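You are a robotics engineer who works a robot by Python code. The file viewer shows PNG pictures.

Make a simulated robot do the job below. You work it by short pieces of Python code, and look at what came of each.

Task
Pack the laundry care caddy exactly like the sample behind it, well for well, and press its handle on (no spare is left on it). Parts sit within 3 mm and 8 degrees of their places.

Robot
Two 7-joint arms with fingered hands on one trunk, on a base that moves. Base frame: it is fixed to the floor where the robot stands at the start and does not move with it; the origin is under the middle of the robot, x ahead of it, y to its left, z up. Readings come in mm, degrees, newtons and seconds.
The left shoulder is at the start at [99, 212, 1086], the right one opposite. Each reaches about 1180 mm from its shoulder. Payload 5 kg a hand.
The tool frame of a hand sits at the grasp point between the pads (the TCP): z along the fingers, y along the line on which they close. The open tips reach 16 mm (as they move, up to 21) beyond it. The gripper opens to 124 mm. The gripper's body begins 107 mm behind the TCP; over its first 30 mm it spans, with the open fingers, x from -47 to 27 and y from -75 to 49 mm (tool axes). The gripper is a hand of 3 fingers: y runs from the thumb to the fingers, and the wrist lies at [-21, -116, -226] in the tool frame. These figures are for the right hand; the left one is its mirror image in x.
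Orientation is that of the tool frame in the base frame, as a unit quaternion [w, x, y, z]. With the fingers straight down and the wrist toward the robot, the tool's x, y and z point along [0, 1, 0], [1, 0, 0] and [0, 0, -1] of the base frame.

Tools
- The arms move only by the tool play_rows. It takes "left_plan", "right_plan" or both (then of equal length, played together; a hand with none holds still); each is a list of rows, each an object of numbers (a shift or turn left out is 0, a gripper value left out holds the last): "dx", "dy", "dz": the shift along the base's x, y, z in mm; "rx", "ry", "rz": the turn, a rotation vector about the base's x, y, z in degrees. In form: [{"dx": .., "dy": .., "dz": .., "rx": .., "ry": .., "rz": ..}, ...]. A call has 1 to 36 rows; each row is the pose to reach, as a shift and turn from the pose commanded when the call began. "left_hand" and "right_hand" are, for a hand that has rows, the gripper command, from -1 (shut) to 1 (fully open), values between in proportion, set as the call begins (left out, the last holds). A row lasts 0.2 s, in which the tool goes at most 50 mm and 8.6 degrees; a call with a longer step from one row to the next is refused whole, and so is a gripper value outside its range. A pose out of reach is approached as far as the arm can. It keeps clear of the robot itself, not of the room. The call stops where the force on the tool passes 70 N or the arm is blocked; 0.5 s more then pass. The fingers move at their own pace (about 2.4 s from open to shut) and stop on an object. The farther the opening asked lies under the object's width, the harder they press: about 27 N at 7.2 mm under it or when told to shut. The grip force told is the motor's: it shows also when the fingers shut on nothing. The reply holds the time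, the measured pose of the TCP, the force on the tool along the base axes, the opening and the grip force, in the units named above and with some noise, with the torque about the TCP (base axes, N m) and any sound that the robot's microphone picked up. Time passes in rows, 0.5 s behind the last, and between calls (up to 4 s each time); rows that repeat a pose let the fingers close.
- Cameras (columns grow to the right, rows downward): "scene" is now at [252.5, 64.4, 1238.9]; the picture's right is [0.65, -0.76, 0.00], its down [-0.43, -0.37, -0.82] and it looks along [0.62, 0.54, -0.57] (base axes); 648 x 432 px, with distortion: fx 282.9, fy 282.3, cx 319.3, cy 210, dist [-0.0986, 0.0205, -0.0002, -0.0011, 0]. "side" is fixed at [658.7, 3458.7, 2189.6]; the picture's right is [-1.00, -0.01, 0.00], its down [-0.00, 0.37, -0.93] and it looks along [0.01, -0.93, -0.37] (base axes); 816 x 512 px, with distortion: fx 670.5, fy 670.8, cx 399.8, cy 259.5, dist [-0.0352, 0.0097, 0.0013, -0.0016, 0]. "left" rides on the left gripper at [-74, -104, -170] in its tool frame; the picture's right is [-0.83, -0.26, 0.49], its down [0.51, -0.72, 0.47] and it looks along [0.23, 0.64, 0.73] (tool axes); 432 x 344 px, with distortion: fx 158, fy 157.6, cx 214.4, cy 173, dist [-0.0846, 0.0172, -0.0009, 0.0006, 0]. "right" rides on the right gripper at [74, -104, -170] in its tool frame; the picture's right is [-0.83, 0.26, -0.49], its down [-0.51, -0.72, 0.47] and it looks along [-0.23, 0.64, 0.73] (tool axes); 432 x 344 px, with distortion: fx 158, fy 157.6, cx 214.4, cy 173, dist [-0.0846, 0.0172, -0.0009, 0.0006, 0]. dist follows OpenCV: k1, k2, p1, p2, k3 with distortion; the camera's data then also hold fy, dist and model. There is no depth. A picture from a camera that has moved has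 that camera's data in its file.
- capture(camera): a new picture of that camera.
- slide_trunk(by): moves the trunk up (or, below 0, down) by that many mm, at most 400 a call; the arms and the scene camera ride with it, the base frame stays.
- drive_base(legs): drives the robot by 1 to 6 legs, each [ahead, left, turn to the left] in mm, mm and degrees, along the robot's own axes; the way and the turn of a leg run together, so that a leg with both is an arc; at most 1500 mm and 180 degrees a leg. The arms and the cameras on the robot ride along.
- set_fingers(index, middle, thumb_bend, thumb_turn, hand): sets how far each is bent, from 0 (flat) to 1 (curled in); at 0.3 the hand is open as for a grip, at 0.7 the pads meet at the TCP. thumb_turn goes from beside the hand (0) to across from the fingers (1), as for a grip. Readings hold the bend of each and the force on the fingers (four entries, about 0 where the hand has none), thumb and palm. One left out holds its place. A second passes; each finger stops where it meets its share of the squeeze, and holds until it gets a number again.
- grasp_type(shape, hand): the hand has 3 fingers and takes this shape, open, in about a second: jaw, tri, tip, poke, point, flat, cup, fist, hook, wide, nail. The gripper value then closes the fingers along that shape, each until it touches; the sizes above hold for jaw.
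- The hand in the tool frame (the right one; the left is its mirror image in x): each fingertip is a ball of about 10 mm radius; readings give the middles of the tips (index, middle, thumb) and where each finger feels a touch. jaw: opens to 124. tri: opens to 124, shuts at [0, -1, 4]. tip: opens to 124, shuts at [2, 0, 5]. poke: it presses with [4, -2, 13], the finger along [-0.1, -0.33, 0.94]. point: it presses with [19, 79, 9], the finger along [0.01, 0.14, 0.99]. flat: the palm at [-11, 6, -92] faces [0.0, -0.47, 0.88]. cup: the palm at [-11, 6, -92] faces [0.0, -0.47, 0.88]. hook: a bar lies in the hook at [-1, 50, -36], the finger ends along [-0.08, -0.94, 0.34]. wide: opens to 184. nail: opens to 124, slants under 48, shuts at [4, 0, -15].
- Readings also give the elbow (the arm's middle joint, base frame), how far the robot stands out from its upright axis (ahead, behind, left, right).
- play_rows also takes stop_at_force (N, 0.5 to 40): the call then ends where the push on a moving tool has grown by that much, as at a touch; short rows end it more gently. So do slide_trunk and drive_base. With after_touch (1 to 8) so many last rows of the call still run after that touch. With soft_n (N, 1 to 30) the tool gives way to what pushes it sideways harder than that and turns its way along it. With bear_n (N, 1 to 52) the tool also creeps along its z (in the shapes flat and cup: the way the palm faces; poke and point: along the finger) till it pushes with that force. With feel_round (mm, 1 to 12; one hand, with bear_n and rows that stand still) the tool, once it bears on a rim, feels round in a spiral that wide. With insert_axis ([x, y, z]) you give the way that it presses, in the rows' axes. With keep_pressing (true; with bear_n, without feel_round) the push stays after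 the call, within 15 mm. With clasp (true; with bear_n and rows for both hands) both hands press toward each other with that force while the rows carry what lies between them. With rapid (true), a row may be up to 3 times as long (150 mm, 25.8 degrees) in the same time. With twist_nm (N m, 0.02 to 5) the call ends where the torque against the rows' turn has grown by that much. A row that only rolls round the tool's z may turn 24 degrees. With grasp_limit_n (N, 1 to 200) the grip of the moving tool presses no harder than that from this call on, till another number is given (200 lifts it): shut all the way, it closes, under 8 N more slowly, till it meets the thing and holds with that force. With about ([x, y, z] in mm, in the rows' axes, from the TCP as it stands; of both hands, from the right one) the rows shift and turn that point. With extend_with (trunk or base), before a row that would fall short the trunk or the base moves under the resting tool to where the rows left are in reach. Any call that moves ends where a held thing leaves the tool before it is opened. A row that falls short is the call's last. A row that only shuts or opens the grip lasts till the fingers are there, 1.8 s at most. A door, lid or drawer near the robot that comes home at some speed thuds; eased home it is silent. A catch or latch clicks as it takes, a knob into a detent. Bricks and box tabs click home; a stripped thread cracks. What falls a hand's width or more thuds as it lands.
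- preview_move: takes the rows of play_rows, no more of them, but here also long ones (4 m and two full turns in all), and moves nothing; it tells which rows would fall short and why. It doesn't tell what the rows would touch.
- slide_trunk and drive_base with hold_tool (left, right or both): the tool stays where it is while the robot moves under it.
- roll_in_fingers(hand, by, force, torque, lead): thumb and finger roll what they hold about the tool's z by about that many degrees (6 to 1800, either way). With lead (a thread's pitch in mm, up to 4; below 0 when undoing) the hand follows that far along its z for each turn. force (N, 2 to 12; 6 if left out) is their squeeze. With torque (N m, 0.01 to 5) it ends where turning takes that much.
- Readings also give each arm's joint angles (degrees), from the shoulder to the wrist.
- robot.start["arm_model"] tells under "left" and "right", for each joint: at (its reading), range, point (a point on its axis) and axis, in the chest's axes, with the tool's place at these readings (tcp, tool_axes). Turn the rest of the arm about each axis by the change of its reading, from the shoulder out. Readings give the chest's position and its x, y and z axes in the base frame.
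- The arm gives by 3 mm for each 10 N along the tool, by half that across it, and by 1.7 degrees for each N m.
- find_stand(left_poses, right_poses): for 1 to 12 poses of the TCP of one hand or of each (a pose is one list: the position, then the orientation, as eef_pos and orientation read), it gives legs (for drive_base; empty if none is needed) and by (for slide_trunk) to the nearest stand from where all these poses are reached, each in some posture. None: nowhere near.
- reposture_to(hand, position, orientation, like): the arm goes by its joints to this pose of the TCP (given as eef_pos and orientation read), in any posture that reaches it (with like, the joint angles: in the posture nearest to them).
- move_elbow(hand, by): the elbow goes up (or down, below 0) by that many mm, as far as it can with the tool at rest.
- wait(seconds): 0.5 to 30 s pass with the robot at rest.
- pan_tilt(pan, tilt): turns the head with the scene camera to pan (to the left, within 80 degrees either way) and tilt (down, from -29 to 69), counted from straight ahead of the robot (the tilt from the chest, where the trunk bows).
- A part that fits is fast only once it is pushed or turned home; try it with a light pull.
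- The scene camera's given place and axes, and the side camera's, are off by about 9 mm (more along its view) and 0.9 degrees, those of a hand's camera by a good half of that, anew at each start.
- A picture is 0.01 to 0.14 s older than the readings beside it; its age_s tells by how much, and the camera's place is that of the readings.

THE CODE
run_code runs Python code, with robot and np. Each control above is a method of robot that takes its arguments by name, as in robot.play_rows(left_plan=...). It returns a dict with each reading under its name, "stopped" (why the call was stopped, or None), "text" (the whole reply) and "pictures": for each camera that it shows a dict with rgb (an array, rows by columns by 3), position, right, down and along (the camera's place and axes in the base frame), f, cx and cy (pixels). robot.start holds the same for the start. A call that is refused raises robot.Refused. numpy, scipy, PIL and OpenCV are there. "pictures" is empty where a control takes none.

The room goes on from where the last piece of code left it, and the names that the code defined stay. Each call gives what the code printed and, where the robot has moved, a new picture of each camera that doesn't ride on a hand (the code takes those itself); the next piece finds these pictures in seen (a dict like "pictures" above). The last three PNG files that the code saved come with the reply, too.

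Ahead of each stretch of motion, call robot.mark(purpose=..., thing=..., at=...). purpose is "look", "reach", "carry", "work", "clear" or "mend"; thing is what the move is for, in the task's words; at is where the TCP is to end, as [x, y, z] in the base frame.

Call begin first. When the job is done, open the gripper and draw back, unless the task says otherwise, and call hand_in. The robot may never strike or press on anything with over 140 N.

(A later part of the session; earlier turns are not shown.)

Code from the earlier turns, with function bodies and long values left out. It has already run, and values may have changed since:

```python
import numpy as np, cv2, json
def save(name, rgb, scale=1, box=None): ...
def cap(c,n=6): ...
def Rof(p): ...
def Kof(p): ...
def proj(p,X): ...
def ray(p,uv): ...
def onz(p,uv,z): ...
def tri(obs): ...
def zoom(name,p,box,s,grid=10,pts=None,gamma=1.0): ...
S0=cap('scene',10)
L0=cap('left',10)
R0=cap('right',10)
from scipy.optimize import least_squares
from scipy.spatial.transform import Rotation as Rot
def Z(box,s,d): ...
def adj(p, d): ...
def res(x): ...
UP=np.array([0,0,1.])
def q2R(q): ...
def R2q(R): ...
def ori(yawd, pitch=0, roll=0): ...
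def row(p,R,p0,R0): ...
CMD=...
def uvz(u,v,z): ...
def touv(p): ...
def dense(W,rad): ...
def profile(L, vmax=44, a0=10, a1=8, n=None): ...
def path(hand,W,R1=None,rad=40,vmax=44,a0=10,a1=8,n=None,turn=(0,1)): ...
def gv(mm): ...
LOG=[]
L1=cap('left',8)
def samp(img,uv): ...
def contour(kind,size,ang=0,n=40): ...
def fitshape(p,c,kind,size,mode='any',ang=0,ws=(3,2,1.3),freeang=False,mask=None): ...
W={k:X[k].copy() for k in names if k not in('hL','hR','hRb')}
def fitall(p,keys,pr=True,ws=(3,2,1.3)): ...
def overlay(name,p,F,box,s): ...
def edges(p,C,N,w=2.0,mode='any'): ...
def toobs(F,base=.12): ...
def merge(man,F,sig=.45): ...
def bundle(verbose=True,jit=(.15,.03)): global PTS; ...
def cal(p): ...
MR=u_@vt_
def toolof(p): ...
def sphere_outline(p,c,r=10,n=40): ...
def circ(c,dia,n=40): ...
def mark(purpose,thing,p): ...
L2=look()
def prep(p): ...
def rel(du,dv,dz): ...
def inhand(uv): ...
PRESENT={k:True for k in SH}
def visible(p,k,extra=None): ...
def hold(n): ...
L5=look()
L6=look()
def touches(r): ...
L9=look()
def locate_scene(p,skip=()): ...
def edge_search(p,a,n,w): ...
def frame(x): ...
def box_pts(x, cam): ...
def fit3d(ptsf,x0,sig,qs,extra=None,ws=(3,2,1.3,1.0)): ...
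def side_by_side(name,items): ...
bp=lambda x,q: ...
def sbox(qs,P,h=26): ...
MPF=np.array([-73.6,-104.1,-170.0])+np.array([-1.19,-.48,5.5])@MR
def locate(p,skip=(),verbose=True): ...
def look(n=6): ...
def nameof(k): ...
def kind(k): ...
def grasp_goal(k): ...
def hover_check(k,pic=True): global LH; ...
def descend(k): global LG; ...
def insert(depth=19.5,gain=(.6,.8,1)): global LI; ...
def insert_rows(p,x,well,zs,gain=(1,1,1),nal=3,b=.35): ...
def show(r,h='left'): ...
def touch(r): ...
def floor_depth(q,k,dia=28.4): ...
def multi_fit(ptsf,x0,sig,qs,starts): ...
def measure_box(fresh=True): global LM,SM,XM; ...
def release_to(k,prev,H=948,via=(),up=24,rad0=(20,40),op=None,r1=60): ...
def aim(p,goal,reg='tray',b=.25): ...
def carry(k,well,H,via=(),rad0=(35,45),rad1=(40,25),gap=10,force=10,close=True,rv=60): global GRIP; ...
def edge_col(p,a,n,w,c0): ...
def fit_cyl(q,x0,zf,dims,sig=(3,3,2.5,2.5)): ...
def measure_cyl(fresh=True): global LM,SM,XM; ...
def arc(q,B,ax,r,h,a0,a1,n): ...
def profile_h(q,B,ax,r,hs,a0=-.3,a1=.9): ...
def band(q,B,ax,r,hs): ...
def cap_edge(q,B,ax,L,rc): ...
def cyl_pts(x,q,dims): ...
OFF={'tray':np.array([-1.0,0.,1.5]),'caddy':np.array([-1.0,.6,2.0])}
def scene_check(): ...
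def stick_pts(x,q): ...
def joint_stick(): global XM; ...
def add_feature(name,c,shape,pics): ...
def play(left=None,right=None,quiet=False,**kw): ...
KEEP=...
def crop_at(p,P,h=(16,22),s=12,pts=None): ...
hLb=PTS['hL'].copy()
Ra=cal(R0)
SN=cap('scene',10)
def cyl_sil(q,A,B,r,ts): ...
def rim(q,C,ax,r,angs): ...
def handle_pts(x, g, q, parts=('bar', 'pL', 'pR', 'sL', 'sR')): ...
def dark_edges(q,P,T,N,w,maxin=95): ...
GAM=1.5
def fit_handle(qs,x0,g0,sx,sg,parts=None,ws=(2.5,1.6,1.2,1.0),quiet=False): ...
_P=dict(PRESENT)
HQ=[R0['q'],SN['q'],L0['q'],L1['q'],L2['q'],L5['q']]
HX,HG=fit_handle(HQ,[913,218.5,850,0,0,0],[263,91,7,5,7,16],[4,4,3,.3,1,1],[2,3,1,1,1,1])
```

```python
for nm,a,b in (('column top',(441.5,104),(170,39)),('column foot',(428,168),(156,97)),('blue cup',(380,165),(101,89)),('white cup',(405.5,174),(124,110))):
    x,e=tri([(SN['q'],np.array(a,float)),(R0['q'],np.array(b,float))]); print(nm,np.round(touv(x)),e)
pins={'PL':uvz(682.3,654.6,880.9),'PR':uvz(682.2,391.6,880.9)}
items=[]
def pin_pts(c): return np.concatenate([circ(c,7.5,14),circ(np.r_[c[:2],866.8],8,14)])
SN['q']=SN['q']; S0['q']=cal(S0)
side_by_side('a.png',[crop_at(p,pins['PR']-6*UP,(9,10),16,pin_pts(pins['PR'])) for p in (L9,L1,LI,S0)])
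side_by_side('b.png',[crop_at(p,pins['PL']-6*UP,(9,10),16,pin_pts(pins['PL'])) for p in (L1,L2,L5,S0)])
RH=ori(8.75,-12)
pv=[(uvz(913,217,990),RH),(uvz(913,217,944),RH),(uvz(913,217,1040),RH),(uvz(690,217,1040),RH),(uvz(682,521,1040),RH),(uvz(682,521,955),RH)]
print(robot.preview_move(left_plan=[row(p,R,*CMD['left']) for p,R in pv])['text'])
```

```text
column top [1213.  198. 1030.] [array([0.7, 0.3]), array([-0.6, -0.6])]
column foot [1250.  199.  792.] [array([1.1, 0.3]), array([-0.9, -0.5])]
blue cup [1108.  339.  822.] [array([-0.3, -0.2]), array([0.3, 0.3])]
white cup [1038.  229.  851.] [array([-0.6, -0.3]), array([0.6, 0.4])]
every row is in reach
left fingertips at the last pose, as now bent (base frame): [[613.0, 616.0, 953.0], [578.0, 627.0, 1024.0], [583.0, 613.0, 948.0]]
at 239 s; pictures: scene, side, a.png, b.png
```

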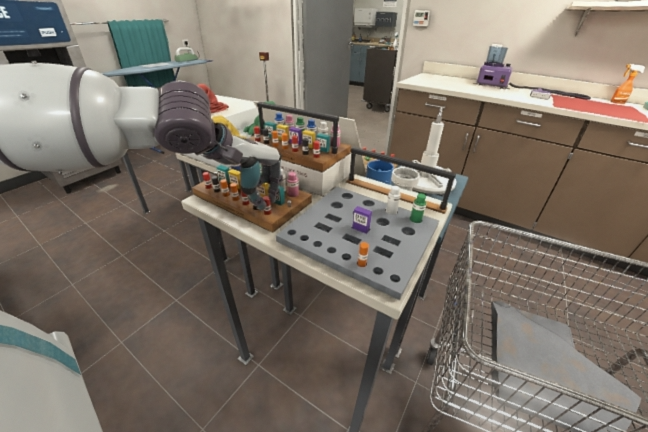

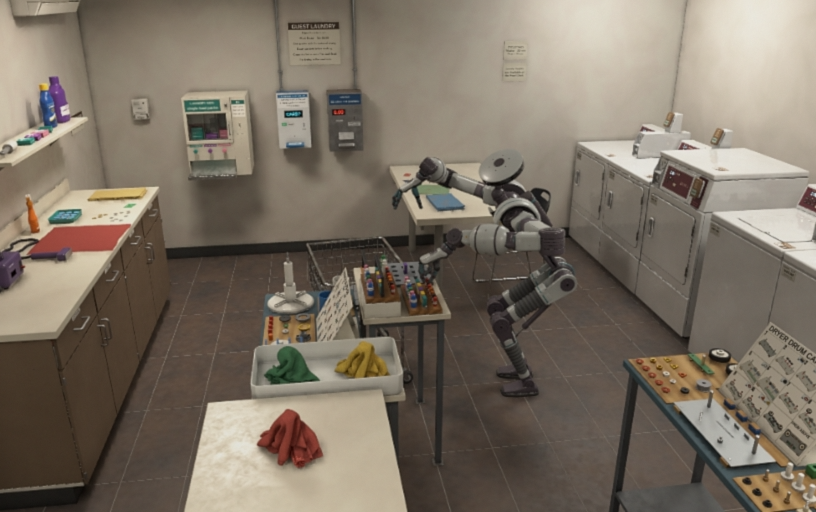

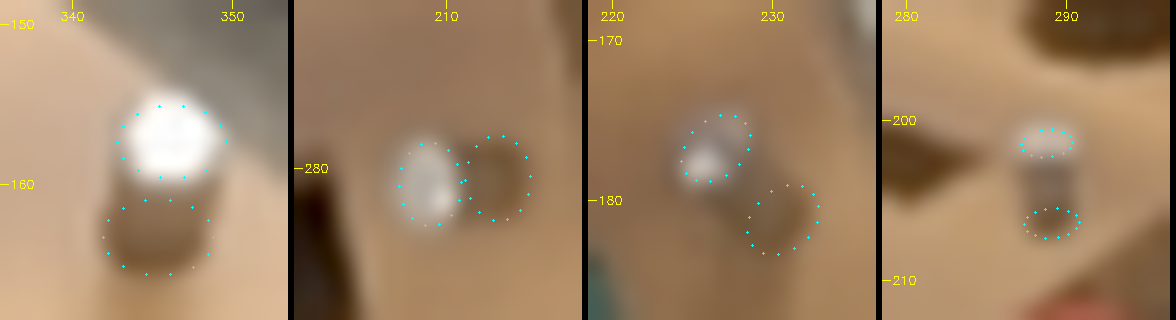

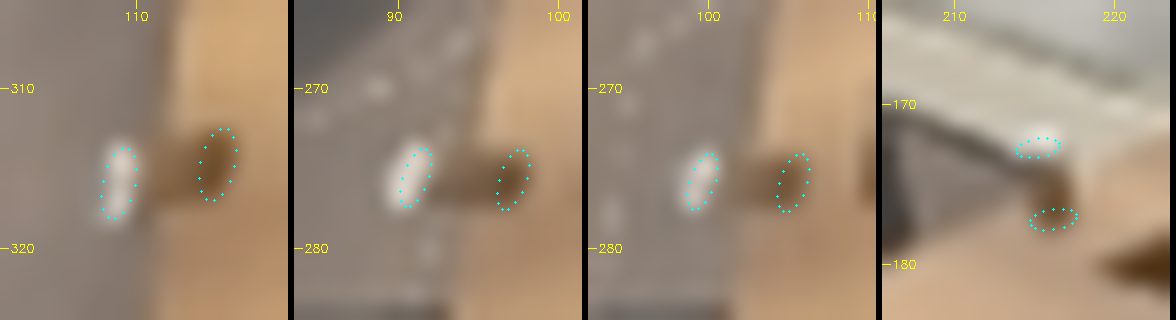

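```python
pins={'PL':uvz(682.3,654.7,881.6),'PR':uvz(682.2,391.6,881.6)}
F=frame(HX); BAR=uvz(*HX[:3])+HG[1]*F[:,2]
gp=np.array([1.5,.3,3.3]); HGOAL=touv(BAR-RH.apply(gp)); print(np.round(touv(BAR),1),np.round(HGOAL,1))
OFFH=np.array([-1.0,0,1.5])
tgt=uvz(*(HGOAL+[0,0,40]-OFFH)); p0=CMD['left'][0]
rows=hold(1)+path('left',[np.r_[p0[:2],962],uvz(*(HGOAL+[-40,28,58]-OFFH)),tgt],RH,rad=[(42,50),(50,24)],a0=8,a1=7,turn=(.12,.9))
mark('reach','caddy handle',uvz(*(HGOAL-OFFH)))
r=play(rows,left_hand=gv(23))
r=robot.grasp_type(shape='jaw',hand='left'); LOG.append(r); show(r)
LH=look(8); q=locate(LH); SN2=cap('scene',8); SN2['q']=cal(SN2); prep(SN2)
zoom('a.png',q,(0,0,432,344),3,grid=0,pts=proj(q,handle_pts(HX,HG,q)[0]))
zoom('b.png',SN2,(185,90,345,240),8,gamma=.8)
```

```text
[913.5 218.1 941.3] [912.5 216.6 944.5]
t 243.3 stop None F [-0.1, -0.4, -0.4] open 24.3 grip 0.0 ff [0.1, 0.1, 0.0, 0.0, 0.1, 0.0] elbow [384.1, 587.7, 1005.1]
t 244.2 stop None F [0.2, -0.4, -0.1] open 121.6 grip 0.2 ff [0.1, 0.1, 0.1, 0.0, 0.1, 0.1] elbow [382.5, 589.5, 1005.8]
Traceback (most recent call last):
  File "code26", line 6, in locate
    q=_locate0(p,skip,verbose=False); p['tcp']=q['position']-p['Rt']@MPF
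  File "code18", line 21, in locate
    so=least_squares(res,d,loss='soft_l1',f_scale=1.5); d=so.x; q=adj(q0,d)
  File "code18", line 19, in res
    e=(proj(adj(q0,d),[W[k] for k in ks])-np.array([o[k][0] for k in ks]))/np.array([o[k][1] for k in ks])[:,None]
       ~~~~^^^^^^^^^^^^^^^^^^^^^^^^^^^^^^
  File "code2", line 18, in proj
    Y=(X-p['position'])@Rof(p).T
       ~^~~~~~~~~~~~~~
ValueError: operands could not be broadcast together with shapes (1,0) (3,)
at 244 s; pictures: scene, side
```

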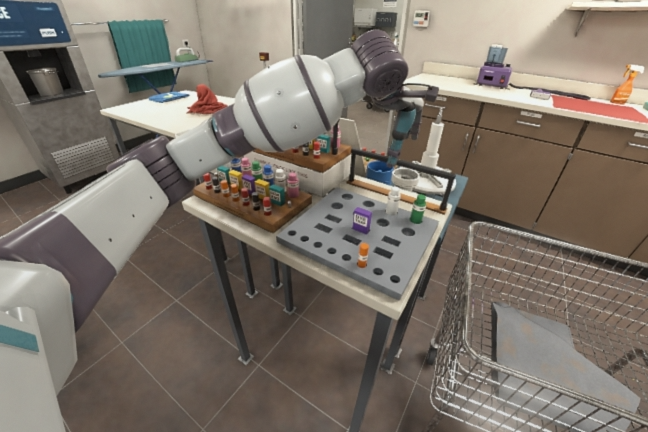

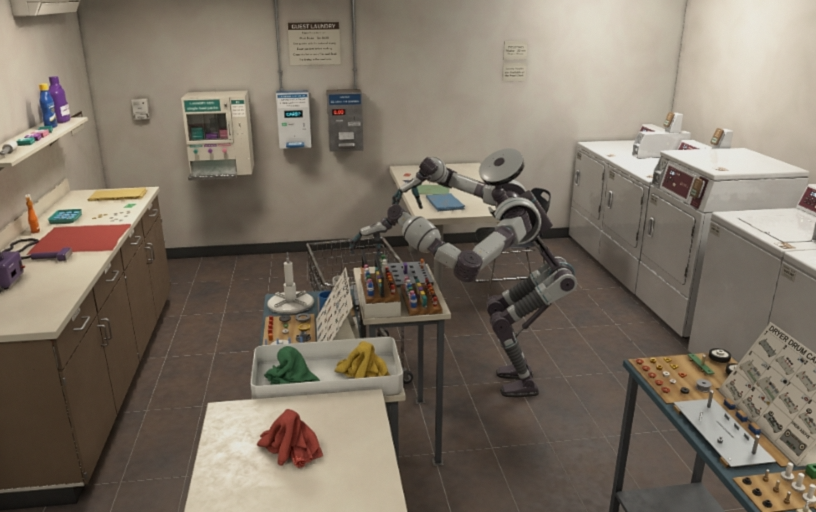

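```python
def raw(p):
    p['q']=cal(p); p['Rt']=Rof(p).T@MR; p['tcp']=p['q']['position']-p['Rt']@MPF; return p['q']
q=raw(LH); print('raw tcp',np.round(touv(LH['tcp']),2),'vs cmd',np.round(touv(LH['tcp']-CMD['left'][0]),2))
hx,_=fit_handle([q],HX,HG,[2,2,2,.2,.2,.2],[.1]*6)
print('handle seen minus model',np.round(hx-HX,2))
SN2=cap('scene',8); prep(SN2); SN2['q']=cal(SN2)
zoom('a.png',q,(0,0,432,344),3,grid=0,pts=proj(q,handle_pts(hx,HG,q)[0]))
zoom('b.png',SN2,(185,120,325,240),9,gamma=.8)
```

```text
raw tcp [910.95 217.01 985.  ] vs cmd [-2.55  0.37  2.04]
x [912.54 219.46 850.19   0.01  -0.32  -0.06] +- [0.18 0.11 0.32 0.15 0.13 0.1 ]
g [262.64  91.58   8.63   5.66   7.83  16.  ] +- [0.1  0.1  0.12 0.1  0.09 0.1 ] bias [0.11]
   left {'bar': (21, 0.1), 'pL': (13, 0.08), 'sL': (7, 0.2), 'fL': (8, 0.05), 'pR': (16, 0.12), 'sR': (6, 0.1), 'fR': (7, 0.01)}
handle seen minus model [-1.47  1.14  0.48 -0.09  0.01 -0.32]
at 244 s; pictures: a.png, b.png
```

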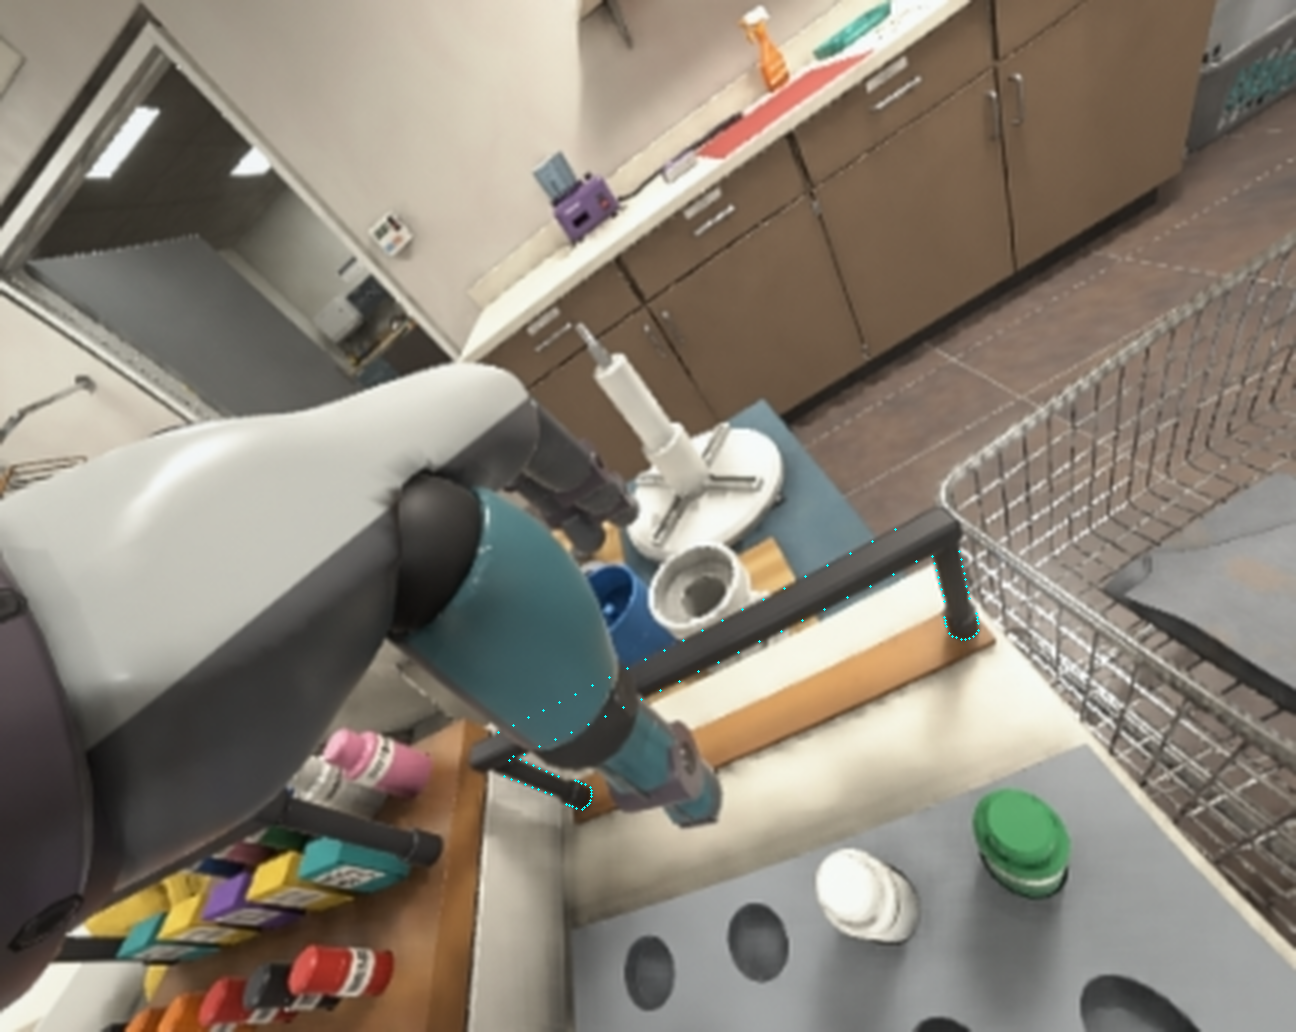

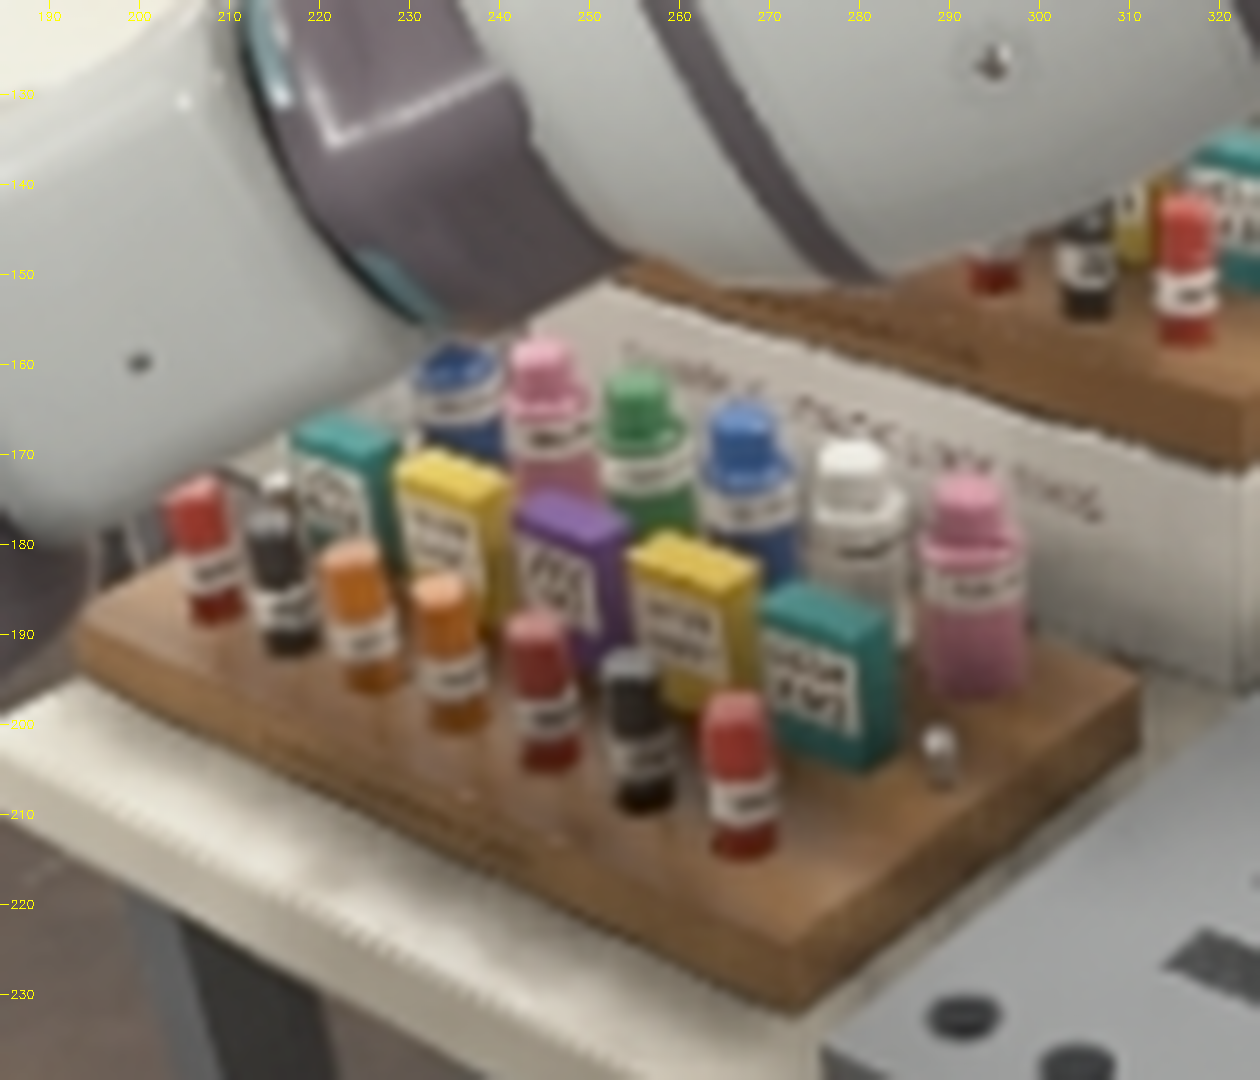

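```python
tgt=uvz(*(HGOAL-np.array([-1.1,-.4,1.5])))
mark('reach','caddy handle',tgt)
r=play(path('left',[tgt],ori(8.55,-12),a0=1,a1=1.6,vmax=6,n=10),left_hand=gv(27)); touch(r)
LG=look(8); q=raw(LG); print('raw tcp',np.round(touv(LG['tcp']),2),'vs cmd',np.round(touv(LG['tcp']-CMD['left'][0]),2))
hx,hg=fit_handle([q],HX,HG,[2,2,2,.2,.2,.2],[.1]*6)
bar=uvz(*hx[:3])+hg[1]*frame(hx)[:,2]; print('bar in tool',np.round(LG['Rt'].T@(bar-LG['tcp']),2),'tips',r['left_fingertips'])
zoom('a.png',q,(120,130,350,290),5,gamma=.75,pts=proj(q,handle_pts(hx,hg,q)[0]))
```

```text
t 248.5 stop None F [-0.2, 0.7, -0.1] open 27.5 grip 0.0 ff [0.0, 0.1, 0.0, 0.0, 0.0, 0.0] elbow [372.6, 591.2, 989.4]
raw tcp [913.44 215.82 944.05] vs cmd [-0.17 -1.22  1.08]
x [914.46 218.55 848.78   0.04  -0.3   -0.03] +- [0.18 0.11 0.27 0.13 0.13 0.1 ]
g [262.63  91.58   8.67   5.7    7.82  16.  ] +- [0.1  0.1  0.12 0.08 0.09 0.1 ] bias [0.08]
   left {'bar': (19, 0.11), 'pL': (16, 0.08), 'sL': (5, 0.07), 'fL': (8, 0.07), 'pR': (16, 0.12), 'sR': (5, 0.27), 'fR': (7, 0.08)}
bar in tool [ 2.67 -0.24  3.72] tips [[-8.4, 22.7, 5.2], [14.6, 23.8, 3.5], [0.9, -23.0, 4.1]]
at 249 s; pictures: scene, side, a.png
```

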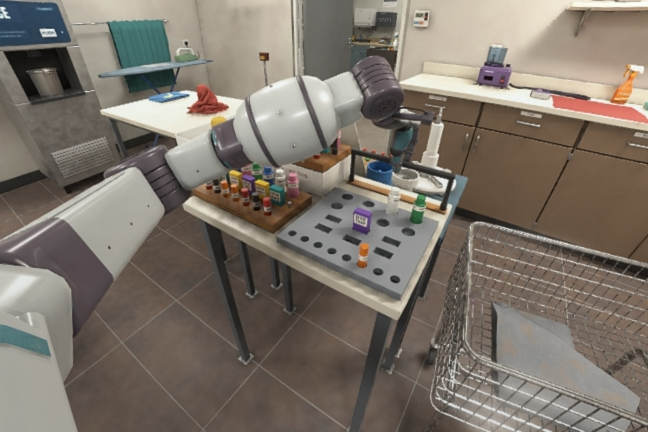

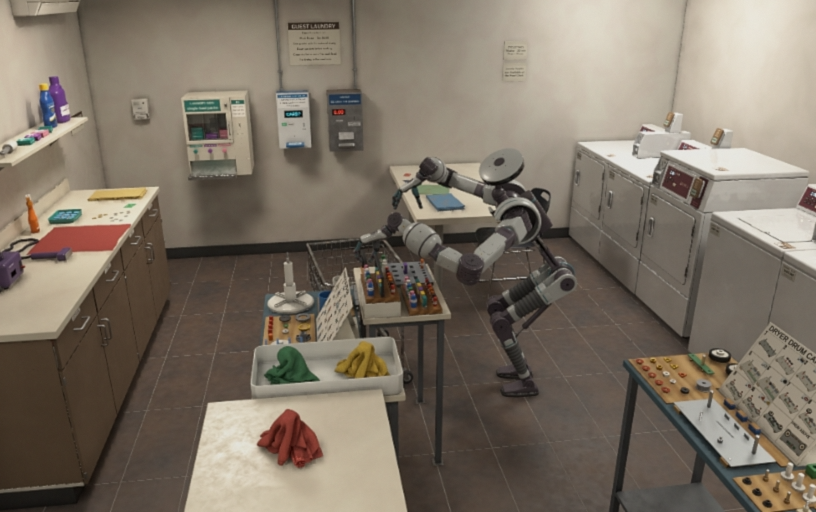

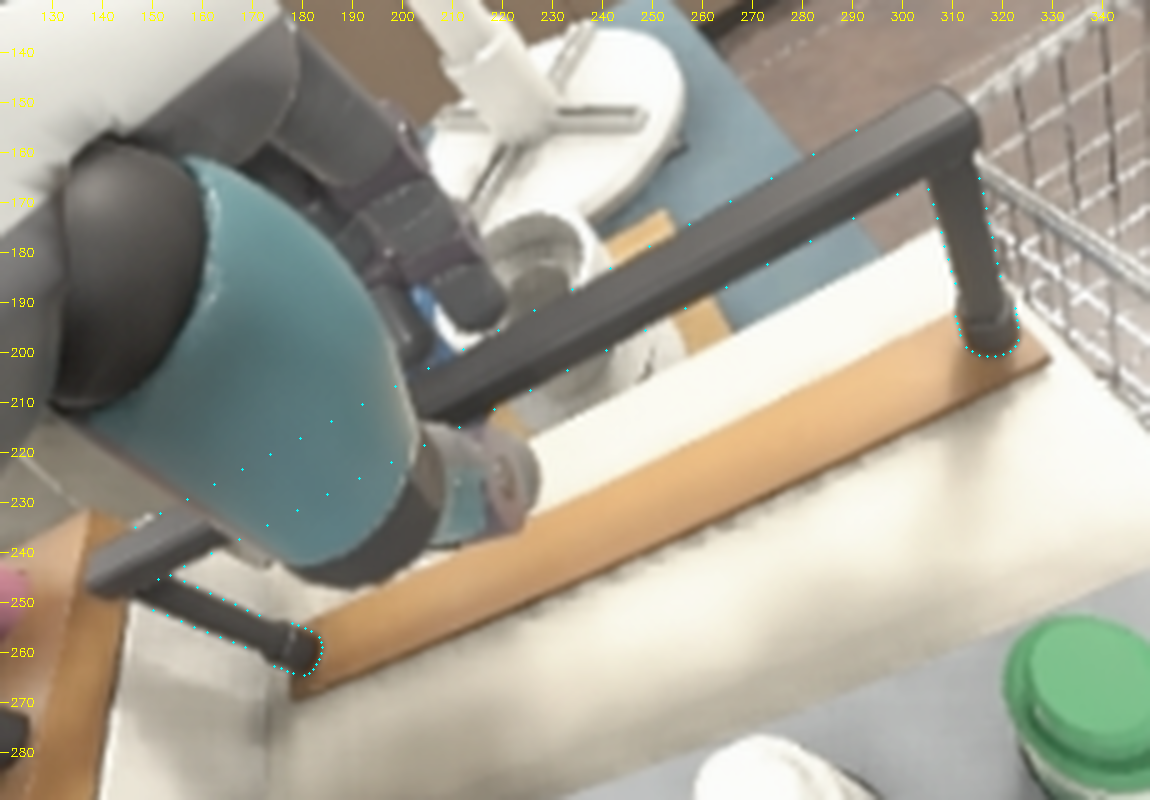

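```python
def bar_width(q,x,g,ts):
    F=frame(x); O=uvz(*x[:3]); A=O+g[1]*F[:,2]-g[0]/2*F[:,1]; B=A+g[0]*F[:,1]
    P,T,N=[np.array(a) for a in cyl_sil(q,A,B,g[2],ts)]; e,n,wt=dark_edges(q,P,T,N,2.0); a=proj(q,P)
    sc=np.abs(((proj(q,P+N)-a)*n).sum(1)); off=((e-a)*n).sum(1)/sc
    d=touv(q['position']-A); el=np.degrees(np.arctan2(d[2],-d[0]))
    o=[np.median(off[i::2][wt[i::2]>.5]) if (wt[i::2]>.5).any() else np.nan for i in (0,1)]
    return round(el),np.round(2*g[2]+o[0]+o[1],1),np.round(o,1)
ts=np.linspace(.08,.42,14)
for nm,qq,x in (('scene',SN['q'],HX),('R0',R0['q'],HX),('L0',L0['q'],HX),('L1',L1['q'],HX),('L2',L2['q'],HX),('LG',LG['q'],hx)): print(nm,bar_width(qq,x,HG,ts))
side_by_side('a.png',[(LG['q'],(292,140,324,178),18,None),(LG['q'],(132,226,170,260),18,None)])
zoom('b.png',L9['q'],(235,10,290,80),12,gamma=.6)
```

```text
scene (24, np.float64(16.0), array([-0.5, -0.1]))
R0 (48, np.float64(17.7), array([0.4, 0.7]))
L0 (37, np.float64(nan), array([nan, 0.1]))
L1 (37, np.float64(17.4), array([0.6, 0.2]))
L2 (25, np.float64(16.4), array([-0.2,  0. ]))
LG (48, np.float64(17.8), array([0.7, 0.5]))
at 249 s; pictures: a.png, b.png
```

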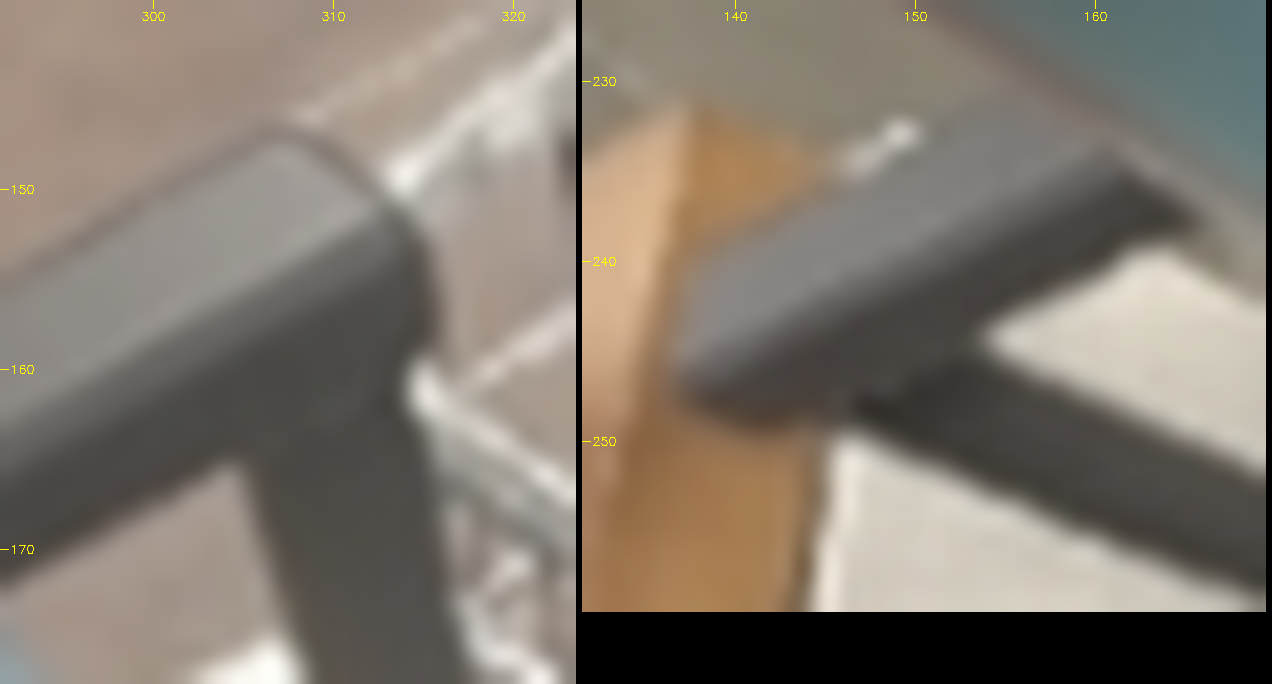

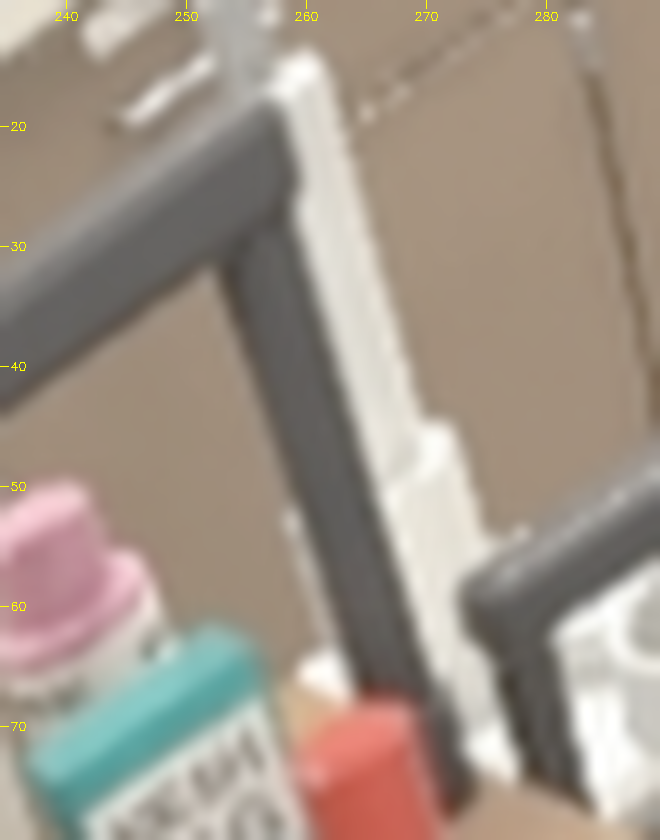

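```python
RH=ori(8.55,-4.5); p0,R0c=CMD['left']; lever=LG['tcp']-bar
dRv=(RH*R0c.inv()).as_rotvec()
rows=[(p0+Rot.from_rotvec(dRv*f).apply(lever)-lever+uvz(0,.5*f,0),Rot.from_rotvec(dRv*f)*R0c) for f in (.35,.8,1)]
mark('reach','caddy handle',rows[-1][0])
r=play(rows)
r=play(hold(1),left_hand=-1,grasp_limit_n=18); print(touches(r),r['left_fingertips'])
LG=look(8); q=raw(LG); print('raw tcp',np.round(touv(LG['tcp']),2),'vs cmd',np.round(touv(LG['tcp']-CMD['left'][0]),2))
HG[2]=8.85
HANDPOLY=np.array([(0,160),(30,150),(90,130),(150,117),(178,120),(186,138),(203,148),(222,180),(226,195),(229,212),(229,235),(208,238),(194,245),(176,244),(128,216),(60,270),(30,315),(0,344)],np.float32)
hx,hg=fit_handle([q],HX,HG,[2,2,2,1,2,1],[.1]*6)
bar=uvz(*hx[:3])+hg[1]*frame(hx)[:,2]; print('bar in tool',np.round(LG['Rt'].T@(bar-LG['tcp']),2))
zoom('a.png',q,(120,130,350,290),5,gamma=.75,pts=proj(q,handle_pts(hx,hg,q)[0]))
```

```text
t 249.4 stop None F [0.3, -0.4, 0.3] open 27.5 grip 0.1 ff [0.0, 0.1, 0.0, 0.0, 0.0, 0.0] elbow [392.2, 579.6, 998.2]
t 250.7 stop None F [-0.2, 0.2, -0.7] open 11.6 grip 18.4 ff [10.6, 5.2, 0.0, 0.1, 15.8, 0.0] elbow [392.1, 579.9, 996.9]
[array([-9.5,  9. ,  3.9]), array([15.7,  9. ,  4.2]), array([-1. , -6.8,  4.1])] [[-8.9, 16.2, 5.7], [15.8, 17.7, 4.1], [-0.8, -15.7, 2.9]]
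raw tcp [911.98 216.52 944.63] vs cmd [-2.11 -1.02  1.63]
x [912.5  217.76 850.18  -0.27  -0.48  -0.49] +- [0.18 0.12 0.36 0.19 0.16 0.12]
g [262.64  91.58   9.02   5.72   7.82  16.  ] +- [0.1  0.1  0.11 0.08 0.09 0.1 ] bias [0.1]
   left {'bar': (20, 0.16), 'pL': (15, 0.09), 'sL': (7, 0.2), 'fL': (7, 0.13), 'pR': (16, 0.1), 'sR': (4, 0.11), 'fR': (8, 0.02)}
bar in tool [ 1.69 -0.47  2.85]
at 251 s; pictures: scene, side, a.png
```

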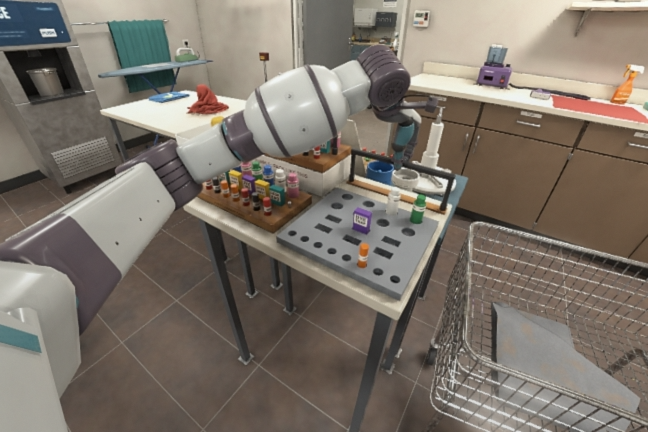

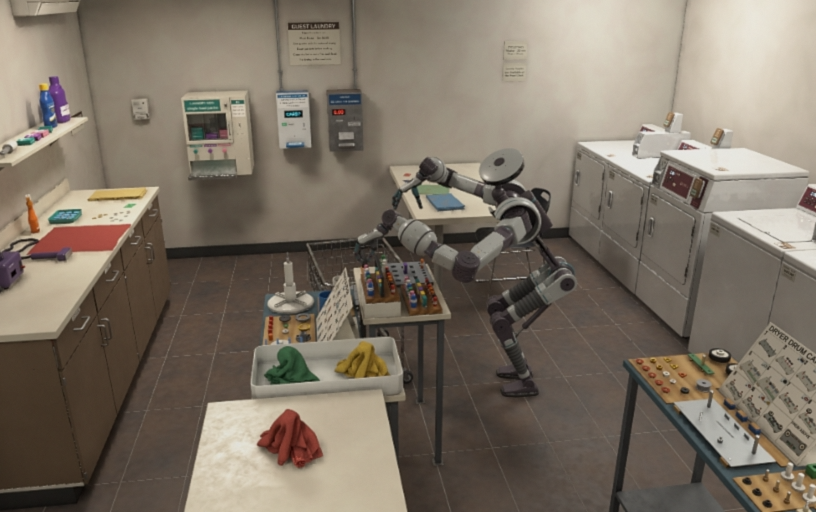

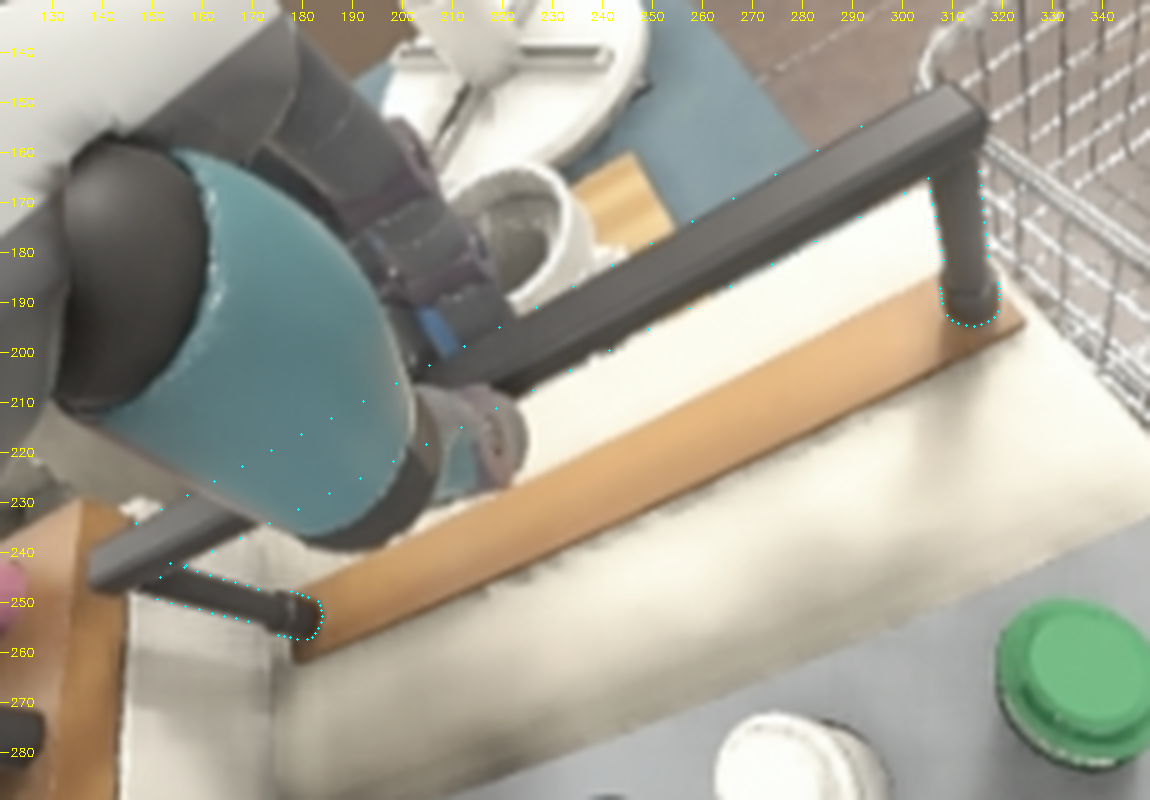

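```python
HREL=touv(LG['tcp'])-hx[:3]; print(HREL)
PC=touv((pins['PL']+pins['PR'])/2)
goal=PC+[0,0,7]+HREL; tgt=uvz(*(goal-OFF['caddy'])); p0=CMD['left'][0]; H=p0[2]+97
t_=touv(tgt); c_=touv(p0)
rows=path('left',[np.r_[p0[:2],H],uvz(t_[0]+6,c_[1],H),np.r_[tgt[:2],H],tgt],ori(8.7,-4.3),rad=[(62,85),80,(50,26)],vmax=40,a0=5,a1=5,turn=(.2,.8))
print(len(rows))
mark('carry','caddy handle',tgt-uvz(0,0,22))
r=play(rows); print(touches(r),r['left_fingertips'])
LM=look(10); SM=cap('scene',10); prep(SM)
save('a.png',LM['rgb'],3); zoom('b.png',SM,(185,110,325,240),9,gamma=.8)
```

```text
[-0.52808572 -1.24175347 94.45661497]
24
t 255.8 stop None F [-0.1, 0.6, -0.7] open 10.8 grip 17.6 ff [10.7, 6.0, 0.0, 0.0, 16.6, 0.0] elbow [25.8, 682.0, 1155.9]
[array([-7.9,  8.9,  4.6]), array([16.6,  9.6,  3.9]), array([ 0.6, -6.6,  3.8])] [[-8.7, 15.7, 4.9], [15.6, 15.7, 3.7], [-0.5, -14.6, 2.4]]
at 256 s; pictures: scene, side, a.png, b.png
```

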